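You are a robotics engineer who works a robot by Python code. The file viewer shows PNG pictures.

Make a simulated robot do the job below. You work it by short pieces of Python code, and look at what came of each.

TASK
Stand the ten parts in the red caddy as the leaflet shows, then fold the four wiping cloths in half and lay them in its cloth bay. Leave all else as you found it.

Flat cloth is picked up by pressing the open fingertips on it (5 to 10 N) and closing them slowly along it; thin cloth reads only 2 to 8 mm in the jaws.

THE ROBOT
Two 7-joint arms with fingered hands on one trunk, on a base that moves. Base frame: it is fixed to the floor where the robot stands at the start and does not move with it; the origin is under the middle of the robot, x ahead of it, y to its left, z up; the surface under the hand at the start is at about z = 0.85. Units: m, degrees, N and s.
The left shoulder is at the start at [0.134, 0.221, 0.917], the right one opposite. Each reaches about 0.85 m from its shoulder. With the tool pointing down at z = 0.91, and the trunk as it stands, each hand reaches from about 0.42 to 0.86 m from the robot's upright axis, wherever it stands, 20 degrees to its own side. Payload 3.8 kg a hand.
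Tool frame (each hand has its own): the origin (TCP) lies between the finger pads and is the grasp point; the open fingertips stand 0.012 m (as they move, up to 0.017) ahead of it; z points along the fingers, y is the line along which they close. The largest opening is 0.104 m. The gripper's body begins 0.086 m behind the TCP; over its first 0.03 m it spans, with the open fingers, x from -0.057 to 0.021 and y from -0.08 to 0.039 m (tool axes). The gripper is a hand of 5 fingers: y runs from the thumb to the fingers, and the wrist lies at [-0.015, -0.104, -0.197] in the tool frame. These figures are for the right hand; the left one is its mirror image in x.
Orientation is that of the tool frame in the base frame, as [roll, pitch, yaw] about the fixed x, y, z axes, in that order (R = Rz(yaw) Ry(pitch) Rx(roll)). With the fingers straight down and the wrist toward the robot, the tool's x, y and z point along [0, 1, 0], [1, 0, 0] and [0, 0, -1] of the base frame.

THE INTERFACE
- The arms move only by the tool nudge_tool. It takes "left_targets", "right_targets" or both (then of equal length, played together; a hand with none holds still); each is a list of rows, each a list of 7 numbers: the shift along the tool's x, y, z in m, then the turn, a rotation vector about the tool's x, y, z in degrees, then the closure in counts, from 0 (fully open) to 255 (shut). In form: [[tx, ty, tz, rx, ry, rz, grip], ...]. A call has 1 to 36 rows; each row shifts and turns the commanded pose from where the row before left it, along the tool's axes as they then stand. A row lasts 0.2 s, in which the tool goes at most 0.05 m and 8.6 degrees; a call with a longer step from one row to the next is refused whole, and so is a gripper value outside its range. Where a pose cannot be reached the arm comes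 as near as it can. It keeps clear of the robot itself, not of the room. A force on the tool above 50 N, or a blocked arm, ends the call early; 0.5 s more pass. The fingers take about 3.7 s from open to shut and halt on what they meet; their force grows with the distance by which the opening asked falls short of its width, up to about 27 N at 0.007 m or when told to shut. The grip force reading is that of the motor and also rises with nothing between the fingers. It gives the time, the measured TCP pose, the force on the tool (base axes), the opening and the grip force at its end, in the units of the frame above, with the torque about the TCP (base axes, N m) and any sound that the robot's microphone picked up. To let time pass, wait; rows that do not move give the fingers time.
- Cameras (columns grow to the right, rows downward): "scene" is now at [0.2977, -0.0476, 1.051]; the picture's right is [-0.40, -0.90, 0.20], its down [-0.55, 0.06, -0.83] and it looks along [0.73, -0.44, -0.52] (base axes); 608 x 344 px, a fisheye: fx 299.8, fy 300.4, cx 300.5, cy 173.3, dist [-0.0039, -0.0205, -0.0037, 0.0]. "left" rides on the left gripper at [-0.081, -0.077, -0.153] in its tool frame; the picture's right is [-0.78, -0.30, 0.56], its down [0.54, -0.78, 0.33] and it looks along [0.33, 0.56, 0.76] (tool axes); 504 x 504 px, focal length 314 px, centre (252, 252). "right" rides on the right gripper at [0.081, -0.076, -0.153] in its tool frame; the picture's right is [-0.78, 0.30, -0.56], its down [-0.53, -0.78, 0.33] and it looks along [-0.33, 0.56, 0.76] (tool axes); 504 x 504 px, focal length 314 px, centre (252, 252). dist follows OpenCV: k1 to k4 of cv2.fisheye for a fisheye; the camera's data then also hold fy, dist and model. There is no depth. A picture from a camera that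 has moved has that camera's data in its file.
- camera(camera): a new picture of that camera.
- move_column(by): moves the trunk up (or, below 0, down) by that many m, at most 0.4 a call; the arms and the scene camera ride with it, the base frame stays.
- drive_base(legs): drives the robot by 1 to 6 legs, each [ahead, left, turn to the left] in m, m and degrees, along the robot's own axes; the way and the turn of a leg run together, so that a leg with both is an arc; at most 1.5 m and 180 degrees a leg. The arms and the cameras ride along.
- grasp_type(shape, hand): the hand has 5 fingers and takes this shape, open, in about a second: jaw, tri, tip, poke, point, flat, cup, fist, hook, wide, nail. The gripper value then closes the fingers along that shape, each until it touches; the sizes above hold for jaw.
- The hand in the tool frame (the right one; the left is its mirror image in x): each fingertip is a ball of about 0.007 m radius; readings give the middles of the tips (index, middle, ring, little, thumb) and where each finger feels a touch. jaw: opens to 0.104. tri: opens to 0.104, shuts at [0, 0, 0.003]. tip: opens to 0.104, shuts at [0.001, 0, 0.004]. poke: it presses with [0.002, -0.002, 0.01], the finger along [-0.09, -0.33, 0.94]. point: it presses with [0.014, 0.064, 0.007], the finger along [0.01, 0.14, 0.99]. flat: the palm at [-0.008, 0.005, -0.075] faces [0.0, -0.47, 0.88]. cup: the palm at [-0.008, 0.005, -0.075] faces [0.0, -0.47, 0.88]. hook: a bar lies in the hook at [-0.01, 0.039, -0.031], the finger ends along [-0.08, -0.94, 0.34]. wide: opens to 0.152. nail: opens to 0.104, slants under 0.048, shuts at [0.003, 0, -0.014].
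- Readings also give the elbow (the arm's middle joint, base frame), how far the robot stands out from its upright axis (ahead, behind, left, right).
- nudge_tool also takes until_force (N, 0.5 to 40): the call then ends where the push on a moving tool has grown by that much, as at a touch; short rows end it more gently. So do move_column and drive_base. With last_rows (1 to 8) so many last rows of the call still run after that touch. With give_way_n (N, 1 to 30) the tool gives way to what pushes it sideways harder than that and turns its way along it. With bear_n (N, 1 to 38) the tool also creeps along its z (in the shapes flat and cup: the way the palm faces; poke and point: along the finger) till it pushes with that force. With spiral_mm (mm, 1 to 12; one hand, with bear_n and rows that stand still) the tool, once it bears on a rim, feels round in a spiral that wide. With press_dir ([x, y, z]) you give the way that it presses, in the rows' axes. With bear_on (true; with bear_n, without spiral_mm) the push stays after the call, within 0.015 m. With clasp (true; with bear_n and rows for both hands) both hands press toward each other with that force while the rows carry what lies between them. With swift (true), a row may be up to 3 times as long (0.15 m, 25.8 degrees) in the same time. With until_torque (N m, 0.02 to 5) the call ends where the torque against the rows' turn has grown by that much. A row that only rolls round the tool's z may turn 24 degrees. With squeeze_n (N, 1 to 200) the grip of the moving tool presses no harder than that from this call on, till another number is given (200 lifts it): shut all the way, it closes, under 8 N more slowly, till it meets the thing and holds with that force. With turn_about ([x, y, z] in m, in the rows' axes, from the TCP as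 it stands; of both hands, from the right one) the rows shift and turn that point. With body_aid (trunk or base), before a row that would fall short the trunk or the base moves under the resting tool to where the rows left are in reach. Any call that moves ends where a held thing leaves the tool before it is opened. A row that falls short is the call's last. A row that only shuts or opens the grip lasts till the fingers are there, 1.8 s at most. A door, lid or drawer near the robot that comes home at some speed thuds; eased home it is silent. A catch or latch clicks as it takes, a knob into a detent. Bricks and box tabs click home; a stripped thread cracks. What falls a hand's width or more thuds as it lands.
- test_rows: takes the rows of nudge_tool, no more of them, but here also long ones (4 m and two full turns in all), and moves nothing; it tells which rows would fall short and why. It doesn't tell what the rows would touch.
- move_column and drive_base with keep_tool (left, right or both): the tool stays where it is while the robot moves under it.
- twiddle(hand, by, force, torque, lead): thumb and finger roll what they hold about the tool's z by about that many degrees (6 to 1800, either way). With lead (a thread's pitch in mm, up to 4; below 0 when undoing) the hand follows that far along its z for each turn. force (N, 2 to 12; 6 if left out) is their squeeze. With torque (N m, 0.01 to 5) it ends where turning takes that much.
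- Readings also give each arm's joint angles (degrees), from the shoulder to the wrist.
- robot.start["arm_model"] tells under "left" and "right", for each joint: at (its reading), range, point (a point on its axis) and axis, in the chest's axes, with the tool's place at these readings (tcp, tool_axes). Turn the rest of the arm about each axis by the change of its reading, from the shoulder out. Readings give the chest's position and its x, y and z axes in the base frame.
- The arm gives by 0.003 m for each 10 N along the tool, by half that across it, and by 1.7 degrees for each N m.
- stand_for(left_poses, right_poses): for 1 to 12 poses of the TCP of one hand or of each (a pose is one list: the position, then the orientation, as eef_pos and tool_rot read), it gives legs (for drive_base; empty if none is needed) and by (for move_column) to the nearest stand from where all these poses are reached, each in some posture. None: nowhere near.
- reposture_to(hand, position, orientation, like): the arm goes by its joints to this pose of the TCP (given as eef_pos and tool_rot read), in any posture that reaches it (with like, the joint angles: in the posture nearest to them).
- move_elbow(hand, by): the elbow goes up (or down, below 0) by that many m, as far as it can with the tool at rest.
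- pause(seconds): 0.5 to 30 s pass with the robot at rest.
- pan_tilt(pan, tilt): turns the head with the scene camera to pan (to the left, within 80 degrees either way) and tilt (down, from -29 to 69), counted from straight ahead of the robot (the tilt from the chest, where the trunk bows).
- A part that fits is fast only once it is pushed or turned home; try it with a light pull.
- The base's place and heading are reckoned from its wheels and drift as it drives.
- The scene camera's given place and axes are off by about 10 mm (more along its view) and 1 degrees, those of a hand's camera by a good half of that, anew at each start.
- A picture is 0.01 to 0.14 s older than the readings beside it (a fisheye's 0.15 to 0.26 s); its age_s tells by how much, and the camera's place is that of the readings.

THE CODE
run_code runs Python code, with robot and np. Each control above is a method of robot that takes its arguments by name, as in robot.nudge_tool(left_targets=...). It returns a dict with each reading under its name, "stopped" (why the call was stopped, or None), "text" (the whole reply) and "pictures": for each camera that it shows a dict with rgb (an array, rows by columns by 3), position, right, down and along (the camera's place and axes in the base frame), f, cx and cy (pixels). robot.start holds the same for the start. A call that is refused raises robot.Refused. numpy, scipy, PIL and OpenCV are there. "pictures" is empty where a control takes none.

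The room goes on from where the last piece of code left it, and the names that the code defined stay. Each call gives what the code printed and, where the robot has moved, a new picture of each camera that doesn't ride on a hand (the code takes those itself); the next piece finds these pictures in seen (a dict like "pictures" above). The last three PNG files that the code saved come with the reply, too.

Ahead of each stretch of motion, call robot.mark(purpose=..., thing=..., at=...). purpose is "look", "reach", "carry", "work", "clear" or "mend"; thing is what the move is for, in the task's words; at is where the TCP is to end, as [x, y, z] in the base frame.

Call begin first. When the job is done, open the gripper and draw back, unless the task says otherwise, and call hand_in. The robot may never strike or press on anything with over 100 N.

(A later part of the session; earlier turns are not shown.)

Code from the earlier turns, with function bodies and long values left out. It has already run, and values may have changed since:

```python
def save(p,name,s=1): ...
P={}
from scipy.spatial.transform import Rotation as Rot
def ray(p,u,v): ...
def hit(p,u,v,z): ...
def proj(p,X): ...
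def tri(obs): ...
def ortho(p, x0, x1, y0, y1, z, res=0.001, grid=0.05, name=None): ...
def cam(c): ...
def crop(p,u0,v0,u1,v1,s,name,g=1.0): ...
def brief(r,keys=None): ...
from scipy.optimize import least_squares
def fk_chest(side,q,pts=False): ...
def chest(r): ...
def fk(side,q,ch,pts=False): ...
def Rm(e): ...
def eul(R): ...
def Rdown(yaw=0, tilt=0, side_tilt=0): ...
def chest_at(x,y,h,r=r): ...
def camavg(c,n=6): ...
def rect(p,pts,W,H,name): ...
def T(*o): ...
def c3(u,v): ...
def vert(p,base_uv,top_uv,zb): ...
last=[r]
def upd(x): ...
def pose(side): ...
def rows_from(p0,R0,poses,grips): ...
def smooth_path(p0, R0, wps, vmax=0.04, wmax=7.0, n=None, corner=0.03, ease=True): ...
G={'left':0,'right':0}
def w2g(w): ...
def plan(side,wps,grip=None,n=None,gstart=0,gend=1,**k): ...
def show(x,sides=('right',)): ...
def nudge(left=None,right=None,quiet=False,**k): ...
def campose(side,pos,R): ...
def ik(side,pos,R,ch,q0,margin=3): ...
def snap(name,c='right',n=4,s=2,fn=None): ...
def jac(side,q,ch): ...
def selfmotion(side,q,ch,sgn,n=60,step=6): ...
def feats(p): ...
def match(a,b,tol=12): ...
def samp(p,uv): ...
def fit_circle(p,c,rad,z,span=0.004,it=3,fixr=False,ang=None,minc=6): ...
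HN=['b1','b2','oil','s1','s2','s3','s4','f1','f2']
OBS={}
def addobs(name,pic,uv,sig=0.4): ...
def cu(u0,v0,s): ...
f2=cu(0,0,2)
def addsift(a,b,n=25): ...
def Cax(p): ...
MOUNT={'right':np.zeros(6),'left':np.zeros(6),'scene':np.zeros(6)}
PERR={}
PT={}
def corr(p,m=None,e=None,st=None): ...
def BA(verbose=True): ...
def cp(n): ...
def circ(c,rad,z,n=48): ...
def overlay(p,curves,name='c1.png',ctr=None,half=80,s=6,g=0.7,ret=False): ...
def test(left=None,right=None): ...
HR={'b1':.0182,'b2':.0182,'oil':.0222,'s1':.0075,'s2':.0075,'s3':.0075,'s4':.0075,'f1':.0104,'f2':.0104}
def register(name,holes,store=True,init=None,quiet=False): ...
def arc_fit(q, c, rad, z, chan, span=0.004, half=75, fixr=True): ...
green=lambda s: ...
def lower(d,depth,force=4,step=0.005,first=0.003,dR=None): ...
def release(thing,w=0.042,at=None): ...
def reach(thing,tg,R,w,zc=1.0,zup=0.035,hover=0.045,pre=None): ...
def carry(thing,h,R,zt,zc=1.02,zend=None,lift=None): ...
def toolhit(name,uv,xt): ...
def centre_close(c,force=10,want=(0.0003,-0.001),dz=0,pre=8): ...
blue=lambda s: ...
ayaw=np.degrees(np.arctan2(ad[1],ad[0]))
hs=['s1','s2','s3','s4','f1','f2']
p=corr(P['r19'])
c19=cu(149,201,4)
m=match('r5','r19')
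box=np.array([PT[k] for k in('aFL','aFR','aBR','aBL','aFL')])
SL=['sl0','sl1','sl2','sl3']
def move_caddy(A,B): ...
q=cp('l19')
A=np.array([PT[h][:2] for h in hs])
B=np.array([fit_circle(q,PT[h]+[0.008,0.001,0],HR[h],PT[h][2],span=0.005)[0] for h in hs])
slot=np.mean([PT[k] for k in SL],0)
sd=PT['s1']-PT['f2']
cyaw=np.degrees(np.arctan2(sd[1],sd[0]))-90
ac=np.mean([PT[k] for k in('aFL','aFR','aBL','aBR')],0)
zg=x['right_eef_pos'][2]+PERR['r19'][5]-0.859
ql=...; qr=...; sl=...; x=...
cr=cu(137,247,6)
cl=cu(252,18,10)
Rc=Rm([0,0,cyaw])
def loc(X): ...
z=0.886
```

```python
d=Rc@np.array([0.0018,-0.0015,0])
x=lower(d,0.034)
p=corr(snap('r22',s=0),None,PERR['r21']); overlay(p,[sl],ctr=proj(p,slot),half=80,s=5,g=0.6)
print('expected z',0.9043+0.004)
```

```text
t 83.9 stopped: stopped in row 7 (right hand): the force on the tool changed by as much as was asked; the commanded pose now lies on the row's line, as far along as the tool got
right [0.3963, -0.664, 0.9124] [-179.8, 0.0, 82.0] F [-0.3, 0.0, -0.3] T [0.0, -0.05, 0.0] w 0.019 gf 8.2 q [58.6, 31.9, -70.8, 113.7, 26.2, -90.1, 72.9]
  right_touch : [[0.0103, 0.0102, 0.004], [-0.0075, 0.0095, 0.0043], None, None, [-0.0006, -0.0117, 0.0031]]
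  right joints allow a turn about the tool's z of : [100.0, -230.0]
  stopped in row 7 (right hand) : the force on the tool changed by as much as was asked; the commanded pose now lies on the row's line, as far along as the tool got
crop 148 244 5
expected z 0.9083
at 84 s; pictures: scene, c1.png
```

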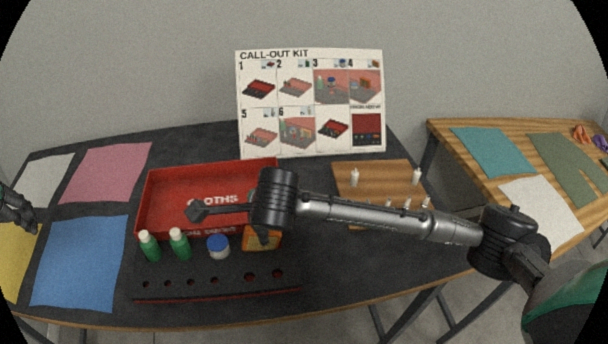

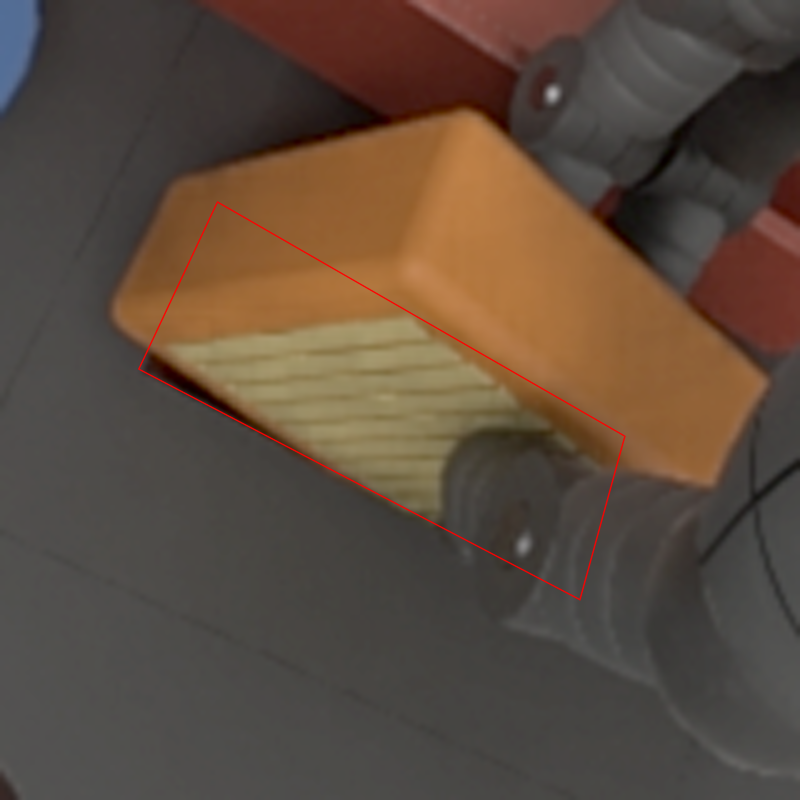

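```python
snap('l22','left',s=0); snap('s22','scene',s=0)
qr=register('r22',['f1','f2'],store=False,init=PERR['r21']); ql=register('l22',['s1','s2','s3','s4','f1','f2'],store=False,init=PERR['l21'])
overlay(qr,[sl],ctr=proj(qr,slot)+[10,0],half=90,s=5,g=0.6)
overlay(ql,[sl],'c2.png',ctr=proj(ql,slot)+[-8,0],half=55,s=8,g=0.6)
crop(P['s22'],230,205,300,265,12,'c3.png',0.6)
```

```text
r22 err deg [ 0.01 -0.01 -0.01] mm [-0.4 -0.3 -1.2] n 2 res 0.03
l22 err deg [-0.01  0.   -0.04] mm [-0.  -0.1  0.3] n 6 res 0.07
crop 148 234 5
crop 234 8 8
at 84 s; pictures: c1.png, c2.png, c3.png
```

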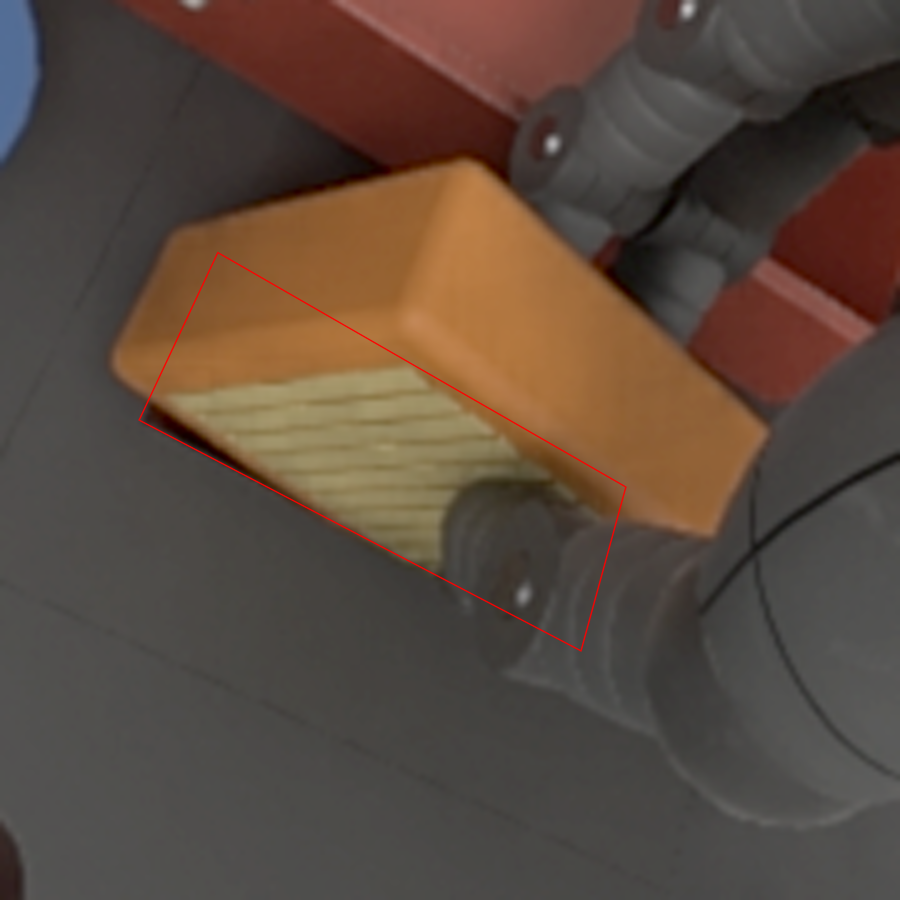

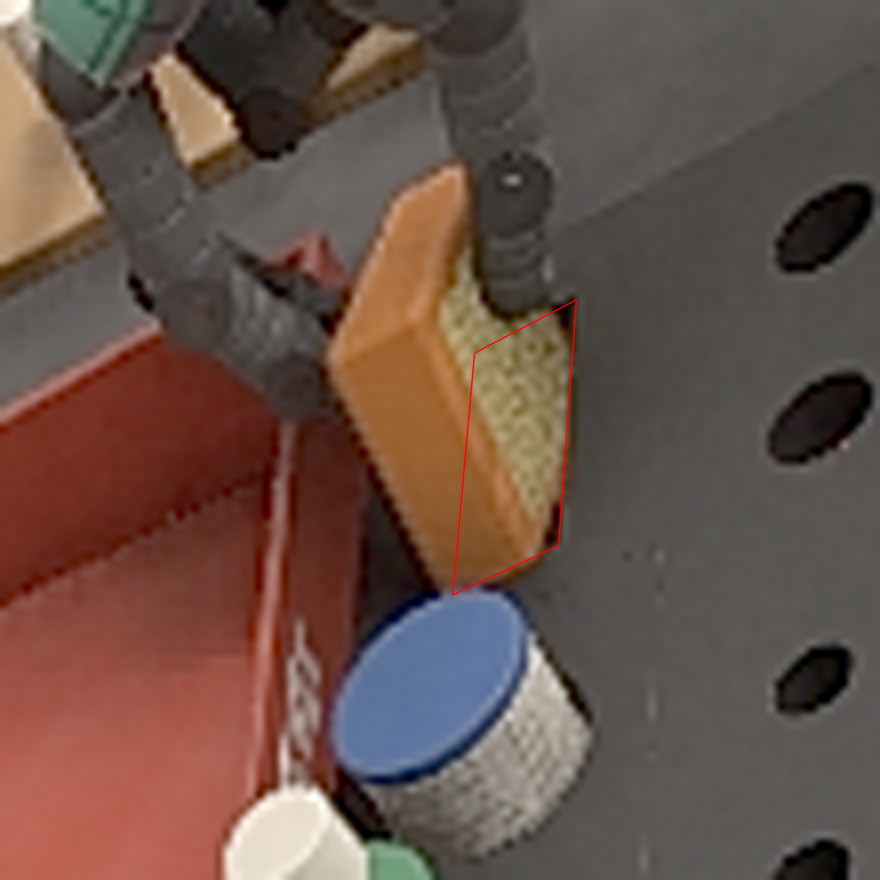

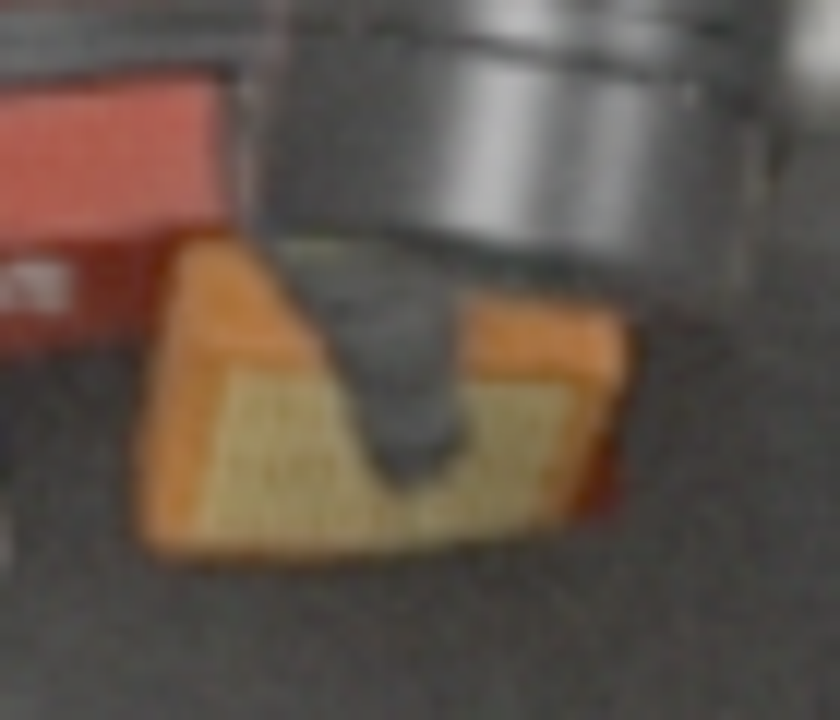

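```python
cr=cu(148,234,5); cl=cu(234,8,8)
def boxfit(obs,v0,fitsize=True,size=(0.0208,0.0675,0.053)):
    sg={'F':-1,'B':1,'L':1,'R':-1,'t':1,'b':-1}
    def corner(v,n):
        s=np.array([sg[n[0]],sg[n[1]],sg[n[2]]])*v[6:9]/2
        return slot+Rc@(v[:3]+Rot.from_rotvec(v[3:6]).as_matrix()@s)
    def f(v): return np.r_[np.concatenate([proj(q,corner(v,n))-uv for n,q,uv in obs]),(v[6:9]-size)/(0.002 if fitsize else 1e-5)]
    s=least_squares(f,np.r_[v0,size],x_scale=1e-3); v=s.x
    print('ctr',(v[:3]*1000).round(1),'rot',np.degrees(v[3:6]).round(1),'size',(v[6:]*1000).round(1),'res',np.abs(s.fun).max().round(2))
    print({n:loc(corner(v,n)).tolist() for n in('FLb','BLb','FRb','BRb')})
    return v
v22=boxfit([('FLt',qr,cr(398,322)),('BLt',qr,cr(472,152)),('BRt',qr,cr(772,430)),('FLb',qr,cr(107,363)),('BLb',qr,cr(175,230)),('FLt',ql,cl(421,324)),('BLt',ql,cl(326,361)),('BRt',ql,cl(397,200)),('FRt',ql,cl(466,160))],[0,0,0.02,0.3,0,0])
c21=cu(137,247,6); l21=cu(252,18,10); q1,q2=cp('r21'),cp('l21')
v21=boxfit([('FLb',q1,c21(222,428)),('BLb',q1,c21(294,265)),('FLt',q1,c21(447,317)),('BLt',q1,c21(533,113)),('FLb',q2,l21(490,530)),('BLb',q2,l21(365,590)),('FLt',q2,l21(324,264)),('BLt',q2,l21(207,322)),('FRb',q2,l21(516,225))],[0,0,0.035,0,0,0])
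print(loc(pose('right')[0]+PERR['r22'][3:]))
```

```text
ctr [ 1.1  5.9 20.9] rot [14.3  0.4 -0.2] size [20.4 62.  52.9] res 2.77
{'FLb': [-9.1, 42.5, 2.9], 'BLb': [11.3, 42.4, 2.8], 'FRb': [-9.4, -17.6, -12.3], 'BRb': [11.0, -17.6, -12.5]}
ctr [-2.   1.5 37.9] rot [ 0.3  1.  -0.5] size [21.2 68.2 53.1] res 0.84
{'FLb': [-12.8, 35.8, 11.7], 'BLb': [8.4, 35.6, 11.4], 'FRb': [-13.4, -32.4, 11.4], 'BRb': [7.8, -32.6, 11.0]}
[ 2.  -1.1 34.4]
at 84 s; pictures: none, as the robot has not moved
```

```python
v22=boxfit([('FLt',qr,cr(398,322)),('BLt',qr,cr(472,152)),('FLb',qr,cr(107,363)),('BLb',qr,cr(175,230)),('FLt',ql,cl(421,324)),('BLt',ql,cl(326,361)),('BRt',ql,cl(397,200)),('FRt',ql,cl(466,160))],[0,0,0.02,0.3,0,0],size=(0.0212,0.068,0.053))
def boxcurves(v):
    c=lambda s:slot+Rc@(v[:3]+Rot.from_rotvec(v[3:6]).as_matrix()@(np.array(s)*v[6:9]/2))
    return np.array([c(s) for s in [(-1,1,1),(1,1,1),(1,-1,1),(-1,-1,1),(-1,1,1),(-1,1,-1),(1,1,-1),(1,1,1),(1,1,-1),(-1,1,-1),(-1,-1,-1),(-1,-1,1)]])
overlay(qr,[sl,boxcurves(v22)],ctr=proj(qr,slot)+[10,0],half=90,s=5,g=0.6)
overlay(ql,[sl,boxcurves(v22)],'c2.png',ctr=proj(ql,slot)+[-8,0],half=55,s=8,g=0.6)
overlay(q1,[sl,boxcurves(v21)],'c3.png',ctr=proj(q1,slot),half=80,s=6,g=0.6)
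```

```text
ctr [ 2.1  2.7 18.9] rot [13.7 -0.3  0.2] size [20.4 67.2 54.4] res 1.51
{'FLb': [-8.1, 41.8, 0.4], 'BLb': [12.3, 41.8, 0.5], 'FRb': [-7.9, -23.5, -15.5], 'BRb': [12.5, -23.5, -15.4]}
crop 148 234 5
crop 234 8 8
crop 137 247 6
at 84 s; pictures: c1.png, c2.png, c3.png
```

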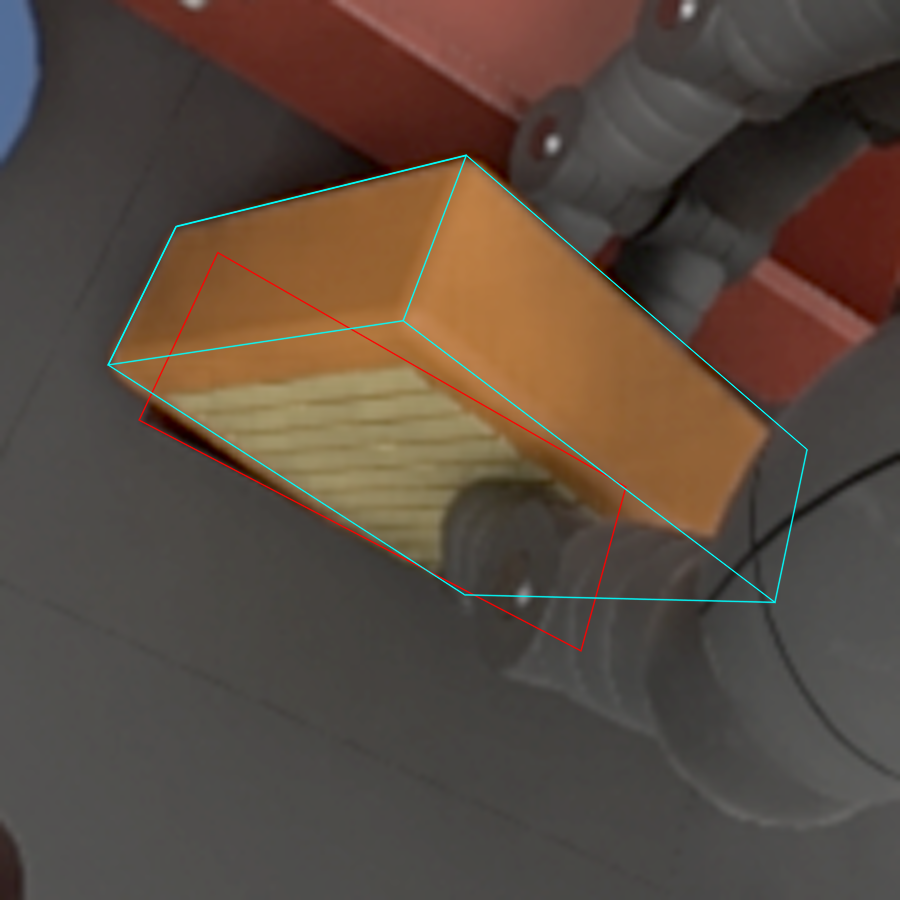

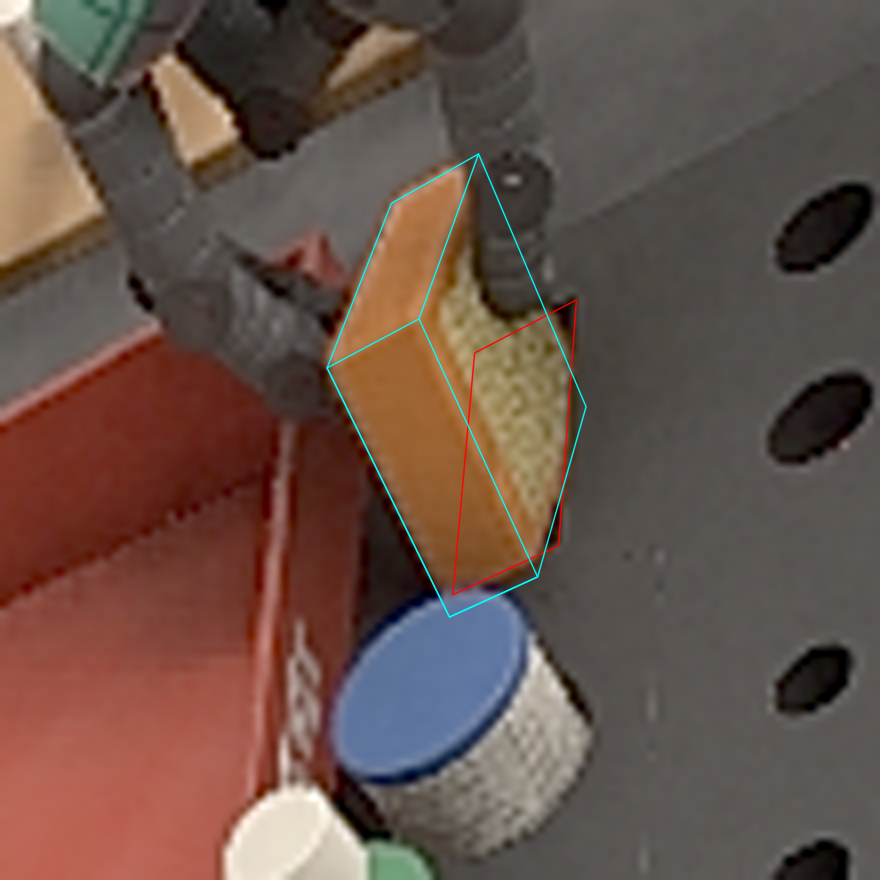

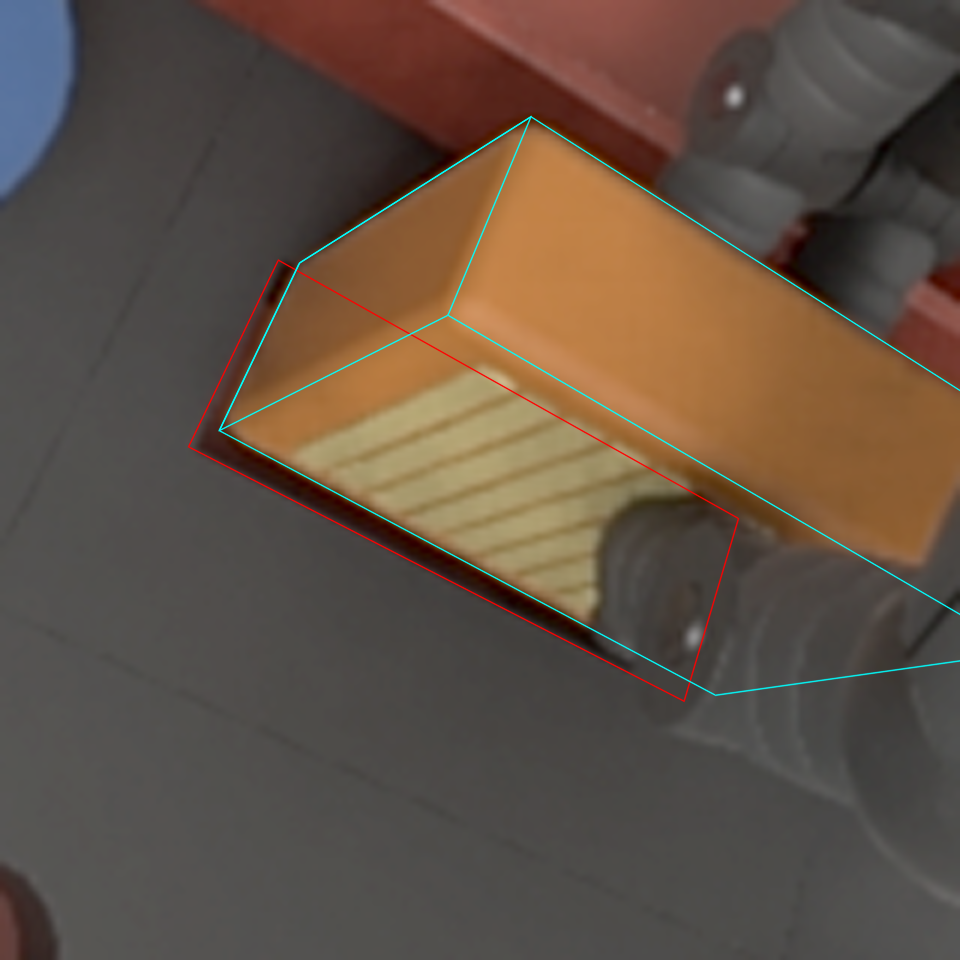

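```python
p0,R0=pose('right'); e=PERR['r22'][3:]
p1=p0+Rc@np.array([-0.0008,-0.0095,0.0007]); piv=slot-e+Rc@np.array([0,-0.0352,0])
ps=[((p0+p1)/2,R0),(p1,R0),(p1,R0)]
for a in np.linspace(0,-14.5,7)[1:]:
    Q=Rot.from_rotvec(Rc[:,0]*np.radians(a)).as_matrix(); ps.append((piv+Q@(p1-piv),Q@R0))
rows=rows_from(p0,R0,ps,[255]*len(ps)); print(loc(ps[-1][0]+e))
if test(right=rows):
    robot.mark(purpose='mend',thing='air filter',at=ps[-1][0].tolist())
    x=nudge(right=rows,until_force=6)
    snap('r23',s=0); snap('l23','left',s=0); snap('s23','scene',s=0)
    qr=register('r23',['f1','f2'],store=False,init=PERR['r22']); ql=register('l23',['s1','s2','s3','s4','f1','f2'],store=False,init=PERR['l22'])
    vs=np.array([0,0,0.0265-0.0135,0,0,0,0.021,0.068,0.053])
    overlay(qr,[sl,boxcurves(vs)],ctr=proj(qr,slot)+[10,0],half=90,s=5,g=0.6)
    overlay(ql,[sl,boxcurves(vs)],'c2.png',ctr=proj(ql,slot)+[-8,0],half=55,s=8,g=0.6)
```

```text
[ 1.2 -2.6 27.8]
TEST: every row is in reach
t 86.1 stopped: None
right [0.3949, -0.665, 0.9057] [-179.7, 14.5, 82.1] F [0.2, -0.2, -0.4] T [0.02, -0.04, 0.01] w 0.0193 gf 7.8 q [62.8, 23.6, -76.7, 107.0, 22.7, -101.4, 68.6]
  right_touch : [[0.0103, 0.0115, 0.0042], [-0.0082, 0.0099, 0.0037], None, None, [-0.0001, -0.0116, 0.0029]]
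  right joints allow a turn about the tool's z of : [110.0, -220.0]
r23 err deg [ 0.03 -0.02  0.  ] mm [-0.1 -1.8 -1.4] n 2 res 0.05
l23 err deg [-0.01  0.01 -0.04] mm [-0.2 -0.3  0.4] n 6 res 0.08
crop 143 225 5
crop 234 8 8
at 86 s; pictures: scene, c1.png, c2.png
```

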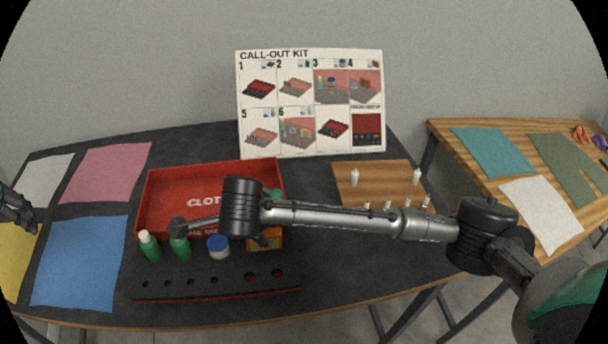

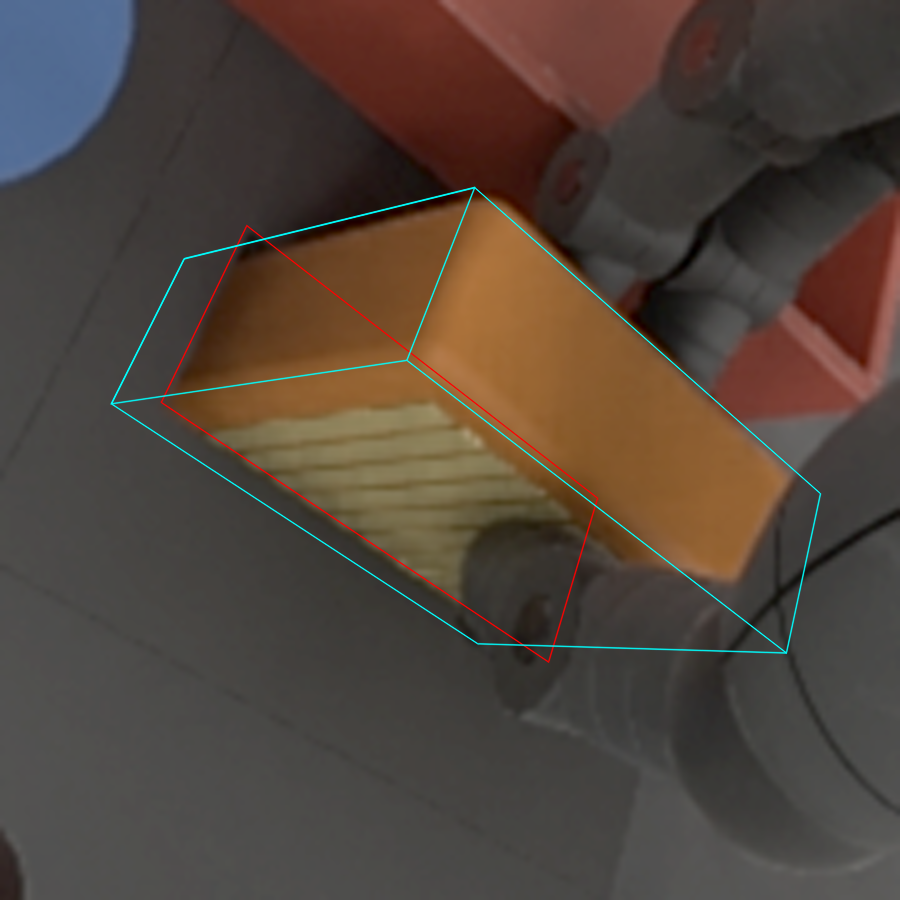

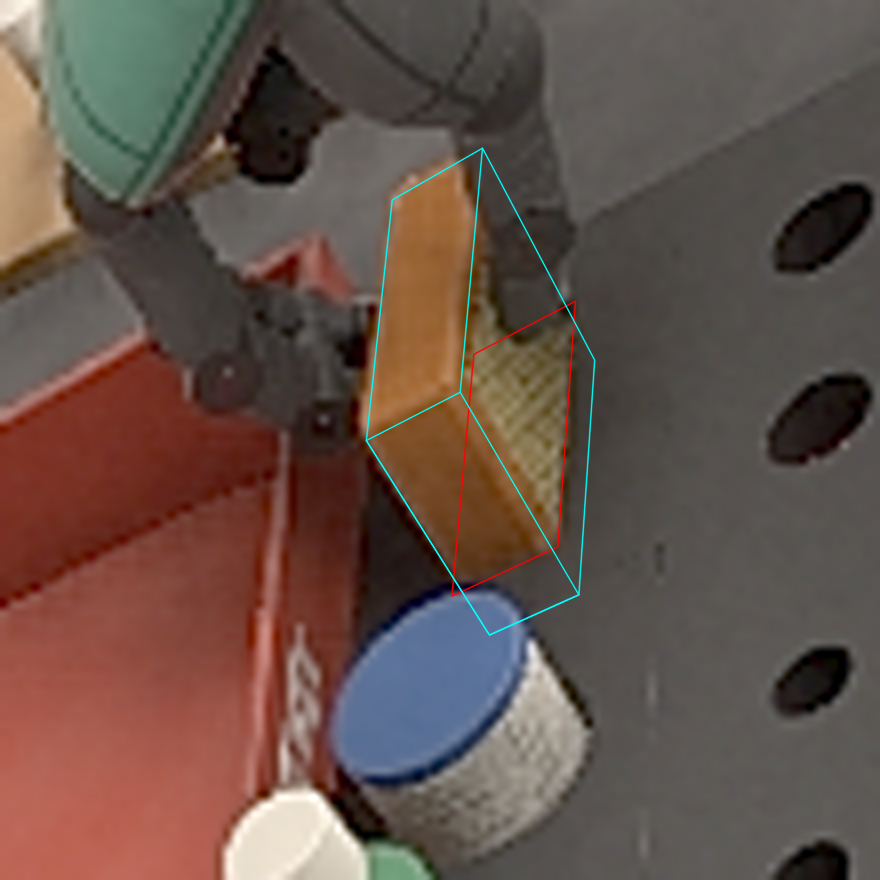

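```python
q=cp('r19'); c=PT['p3']
overlay(q,[circ(c,0.003,c[2]),circ(c,0.0055,0.907),circ(c,0.0055,0.89),circ(c,0.0105,0.88),circ(c,0.0105,0.872)],ctr=proj(q,c*[1,1,0]+[0,0,0.895]),half=45,s=10,g=0.7)
q=cp('r13'); PT['p1']=hit(q,*OBS['p1']['r13'][0],0.917); print(PT['p1'],hit(cp('right4'),*OBS['p1']['right4'][0],0.917),PT['p2']*2-PT['p3']); c=PT['p1']
overlay(q,[circ(c,0.003,c[2]),circ(c,0.0055,0.907),circ(c,0.0055,0.89),circ(c,0.0105,0.88),circ(c,0.0105,0.872)],'c2.png',ctr=proj(q,c*[1,1,0]+[0,0,0.895]),half=45,s=10,g=0.7)
q=cp('l12'); t=P['r12']; 
for uv,xt in [((400,490),-0.026),((445,372),-0.026),((415,620),0.009),((505,665),0.009),((345,640),-0.009)]:
    o=t['R'].T@(q['position']-t['tcp']-PERR['r12'][3:]); d=t['R'].T@ray(q,*cu(170,0,6)(*uv)); print(o+d*(xt-o[0])/d[0])
```

```text
crop 335 414 10
[ 0.4108 -0.8977  0.917 ] [ 0.4107 -0.8968  0.917 ] [ 0.4111 -0.8968  0.9173]
crop 134 205 10
[-0.026   0.0168 -0.0328]
[-0.026  -0.0051 -0.0448]
[ 0.009   0.0277 -0.0289]
[ 0.009   0.0194 -0.0065]
[-0.009   0.0442 -0.0257]
at 86 s; pictures: c1.png, c2.png
```

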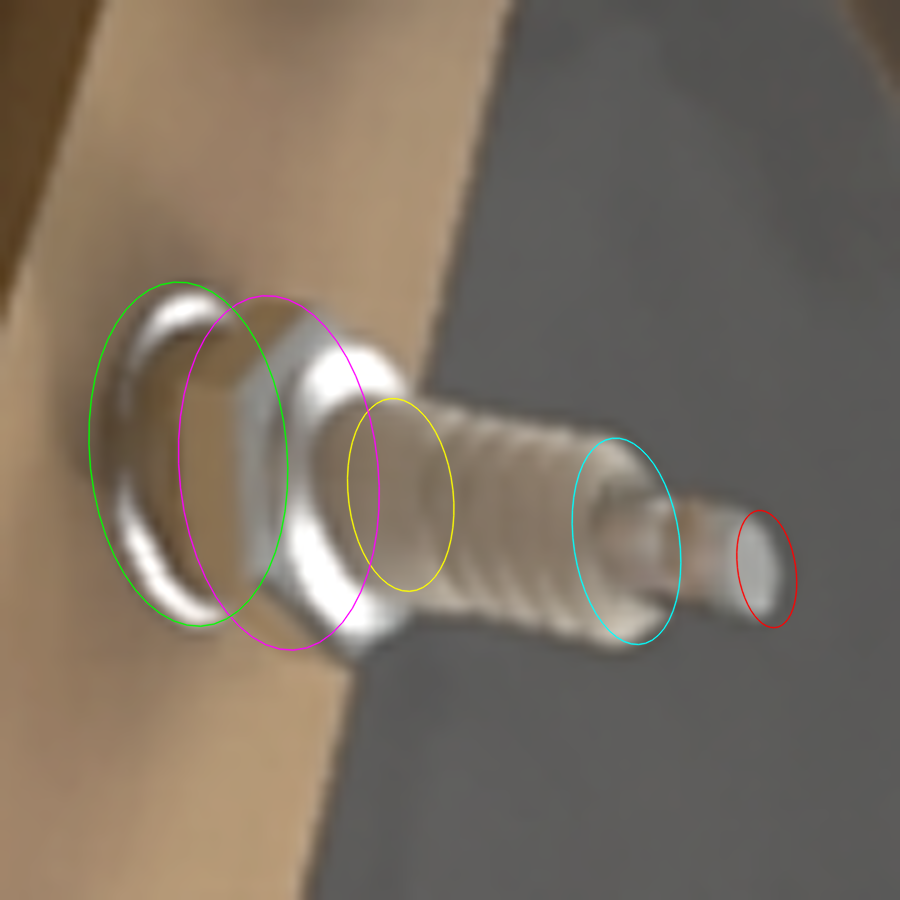

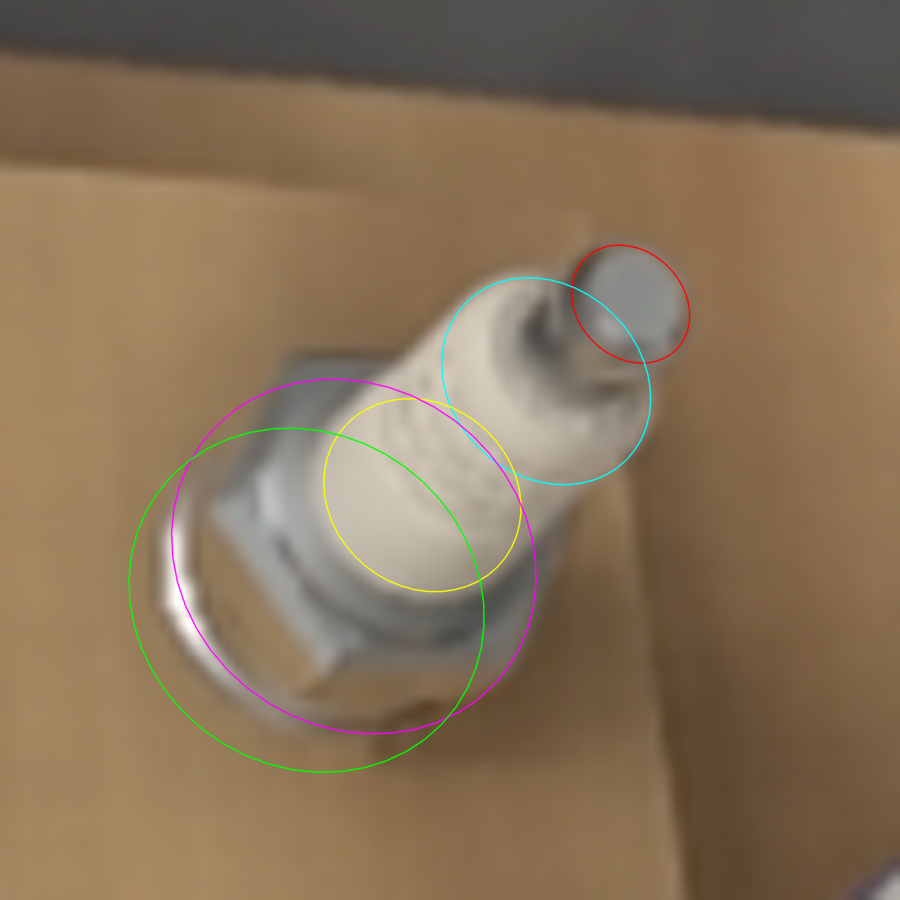

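```python
x=release('air filter',0.029); print(x['right_gripper_width'],x['right_ft_force'],x.get('right_touch'))
tg=PT['p1']-[0.001,0.0007,0]; tg[2]=0.9025
x=reach('spark plug 1',tg,Rdown(-4),0.030,zc=0.962,zup=0.03,hover=0.04)
def plugcurves(c,zt): return [circ(c,0.003,zt),circ(c,0.0057,zt-0.0095),circ(c,0.0057,zt-0.028),circ(c,0.0105,zt-0.042)]
p=corr(snap('r24',s=0)); overlay(p,plugcurves(p['tcp'],0.9165),half=60,s=7)
snap('l24','left',s=0); overlay(corr(P['l24'],None,PERR['l23']),[sl,boxcurves(vs)],'c2.png',ctr=proj(ql,slot)+[-8,0],half=55,s=6,g=0.6)
```

```text
0.03 [0.0, -0.3, 0.0] None
rows 12
TEST: every row is in reach
t 90.4 stopped: None
right [0.4105, -0.8984, 0.9022] [179.9, 0.1, 86.2] F [-0.1, -0.2, -0.1] T [0.03, -0.03, 0.01] w 0.03 gf 0.2 q [49.5, 67.0, -57.9, 112.7, 44.7, -59.5, 47.3]
  right joints allow a turn about the tool's z of : [140.0, -190.0]
crop 199 253 7
crop 234 8 6
at 90 s; pictures: scene, c1.png, c2.png
```

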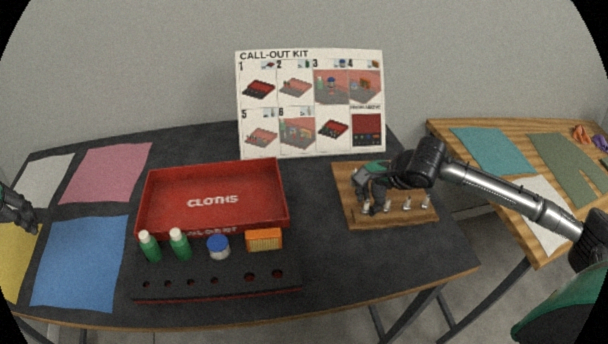

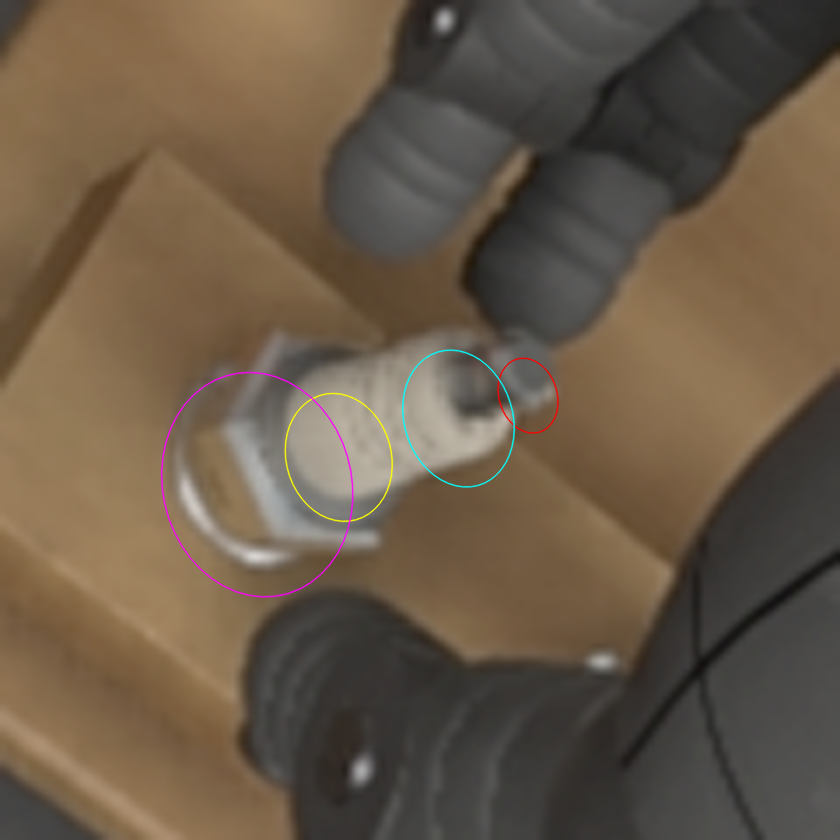

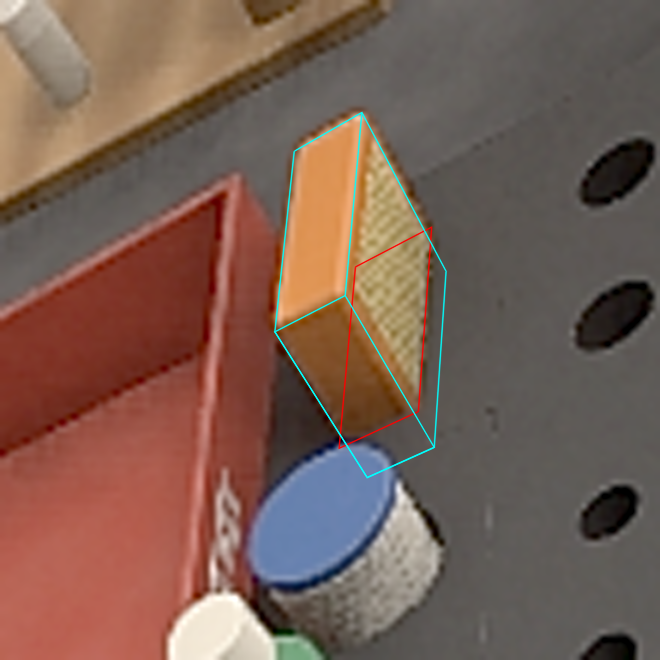

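```python
oc=cu(199,253,7); a=hit(p,*oc(522,366),0.9165); b=hit(p,*oc(342,432),0.8885); print(a,b)
x=centre_close((a+b)/2,11,want=(0.0,-0.0012),pre=6); print(x['right_fingertips'])
p=corr(snap('r25',s=0)); overlay(p,plugcurves(p['tcp'],0.9165),half=60,s=6)
```

```text
[ 0.4126 -0.8973  0.9165] [ 0.4127 -0.8981  0.8885]
shift [0.0009 0.0033 0.    ]
t 92.9 stopped: None
right [0.414, -0.8973, 0.9032] [179.9, 0.1, 86.2] F [-0.6, 0.0, 0.6] T [0.04, -0.04, 0.02] w 0.0014 gf 8.0 q [49.9, 66.2, -57.9, 112.1, 44.8, -59.9, 47.0]
  left_mean force : [-0.06, -0.05, -0.13]
  right_mean force : [-0.56, 0.04, 0.49]
  right_touch : [[0.0049, 0.0066, 0.0042], [-0.0033, 0.005, 0.0023], None, None, [-0.0001, 0.0001, 0.0033]]
  right joints allow a turn about the tool's z of : [140.0, -190.0]
[[0.0091, 0.0072, 0.0043], [-0.0099, 0.0029, 0.0025], [-0.0252, -0.0059, -0.0609], [-0.0359, -0.0075, -0.0671], [-0.0004, -0.0054, 0.0017]]
crop 199 253 6
at 93 s; pictures: scene, c1.png
```

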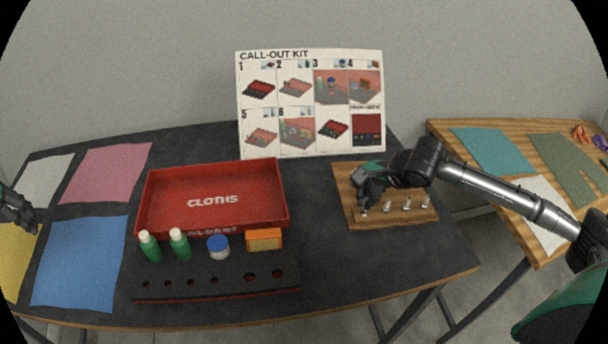

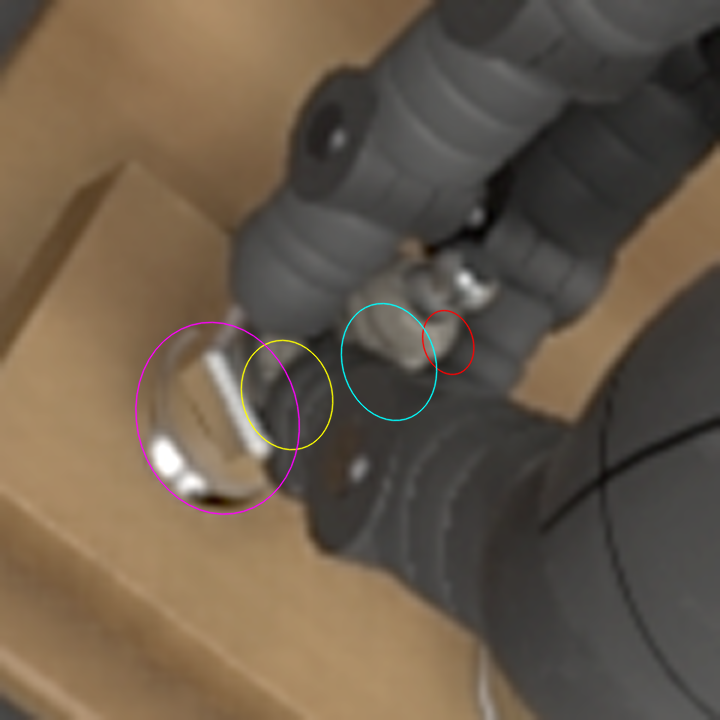

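```python
robot.mark(purpose='mend',thing='spark plug 1',at=last[0]['right_eef_pos'])
x=nudge(right=[[0,0,0,0,0,0,w2g(0.028)]],quiet=True)
x=upd(robot.grasp_type(shape='tip',hand='right')); G['right']=0; show(x); print(x['right_fingertips'])
p=corr(snap('r26',s=2)); overlay(p,plugcurves(p['tcp'],0.9165),half=60,s=7)
```

```text
t 94.8 stopped: None
right [0.4141, -0.8975, 0.903] [179.9, 0.1, 86.1] F [-0.3, -0.2, -0.1] T [0.02, -0.04, 0.0] w 0.093 gf 0.0 q [49.9, 66.2, -57.9, 112.1, 44.8, -59.9, 47.0]
[[0.0019, 0.0583, 0.0029], [-0.0087, -0.0027, -0.0437], [-0.0253, -0.0074, -0.0548], [-0.0359, -0.008, -0.0621], [-0.0004, -0.0575, 0.0007]]
crop 199 253 7
at 95 s; pictures: scene, right.png, c1.png
```

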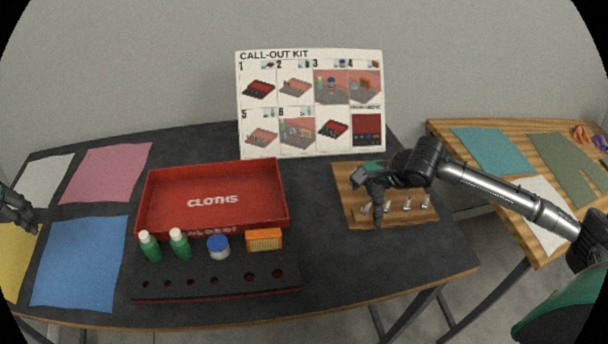

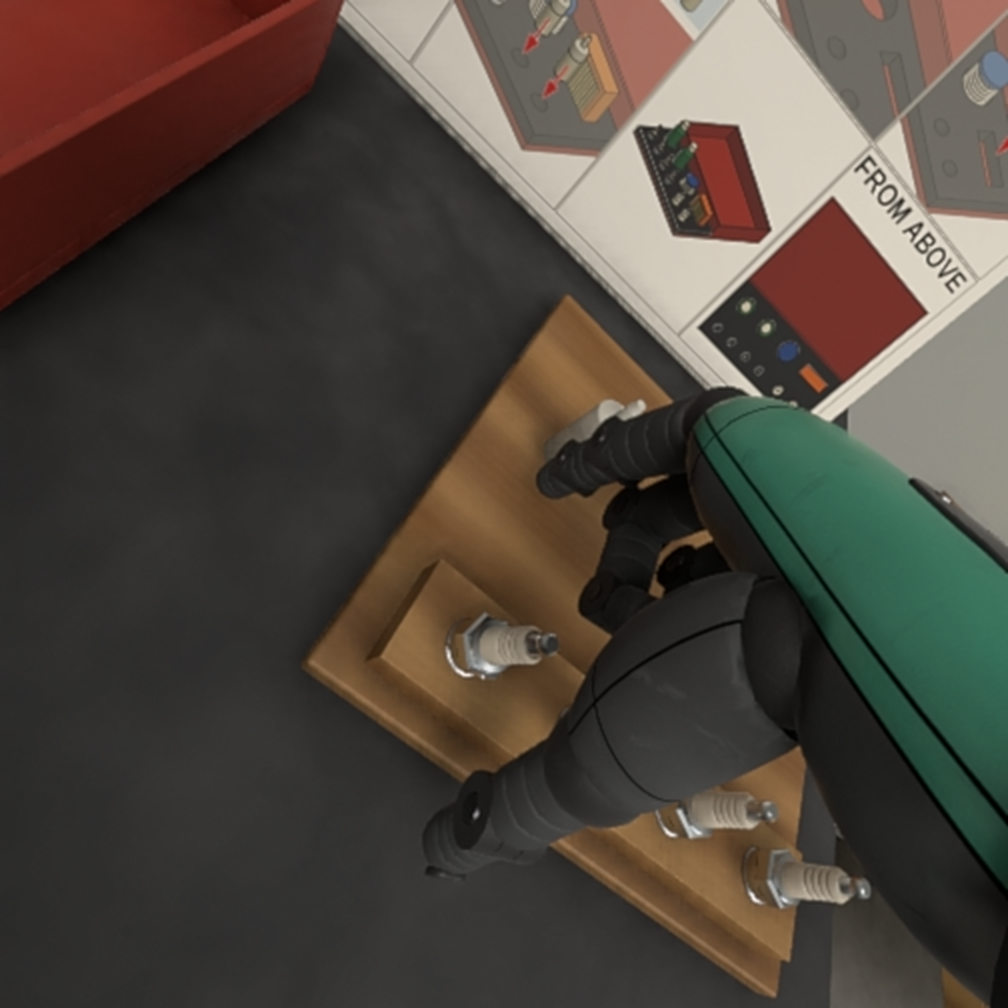

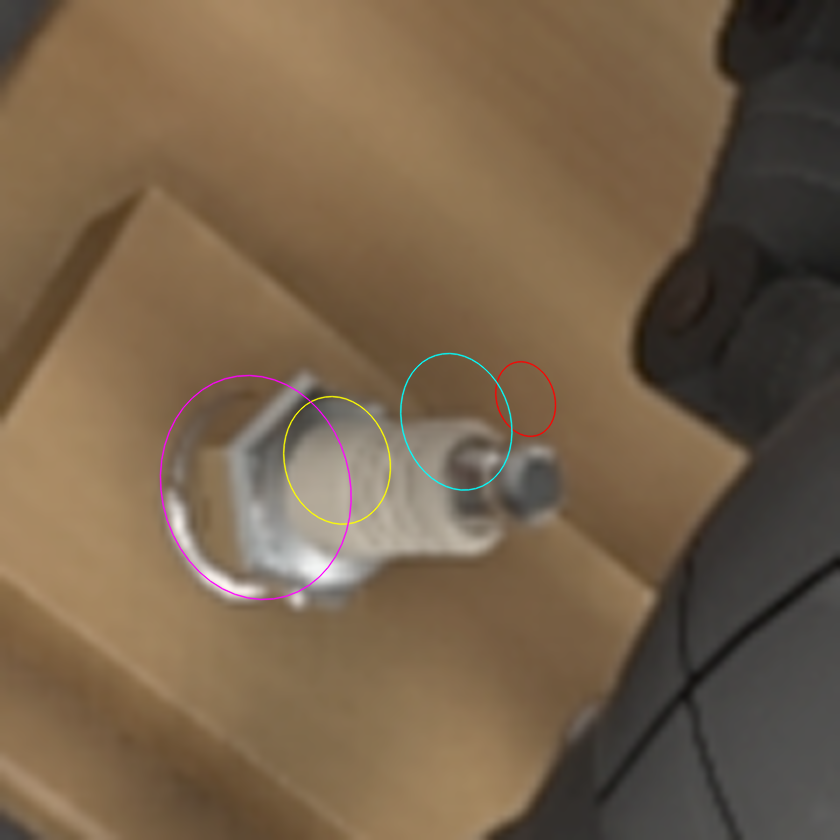

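```python
oc=cu(199,253,7); a=hit(p,*oc(531,487),0.916); b=hit(p,*oc(345,484),0.8885); print(a,b); m=b+(a-b)*0.4
p0,R0=pose('right'); d=R0.T@(np.r_[m[:2],0.9025]-p0); print(d)
robot.mark(purpose='reach',thing='spark plug 1',at=[m[0],m[1],0.9025])
x=nudge(right=[[d[0]-0.0005,-0.0015,d[2],0,0,0,30],[0,0,0,0,0,0,w2g(0.022)],[0,0,0,0,0,0,w2g(0.022)]]); print(x['right_fingertips'])
p=corr(snap('r27',s=0)); overlay(p,plugcurves(p['tcp'],0.9165),half=60,s=7)
```

```text
[ 0.4076 -0.9001  0.916 ] [ 0.4123 -0.8989  0.8885]
[-0.0021 -0.0035  0.0005]
t 97.1 stopped: None
right [0.4124, -0.9003, 0.9024] [179.9, 0.1, 86.1] F [0.0, -0.1, 0.0] T [0.01, 0.0, 0.0] w 0.0232 gf 0.1 q [49.6, 66.9, -57.8, 112.3, 45.0, -59.4, 46.9]
  left_mean force : [-0.06, 0.01, -0.15]
  right_mean force : [-0.08, -0.18, -0.01]
  right joints allow a turn about the tool's z of : [140.0, -190.0]
[[0.0, 0.0171, 0.003], [-0.0096, -0.0042, -0.0473], [-0.0253, -0.0074, -0.0548], [-0.0362, -0.0087, -0.0609], [0.0006, -0.0192, 0.0027]]
crop 199 253 7
at 97 s; pictures: scene, c1.png
```

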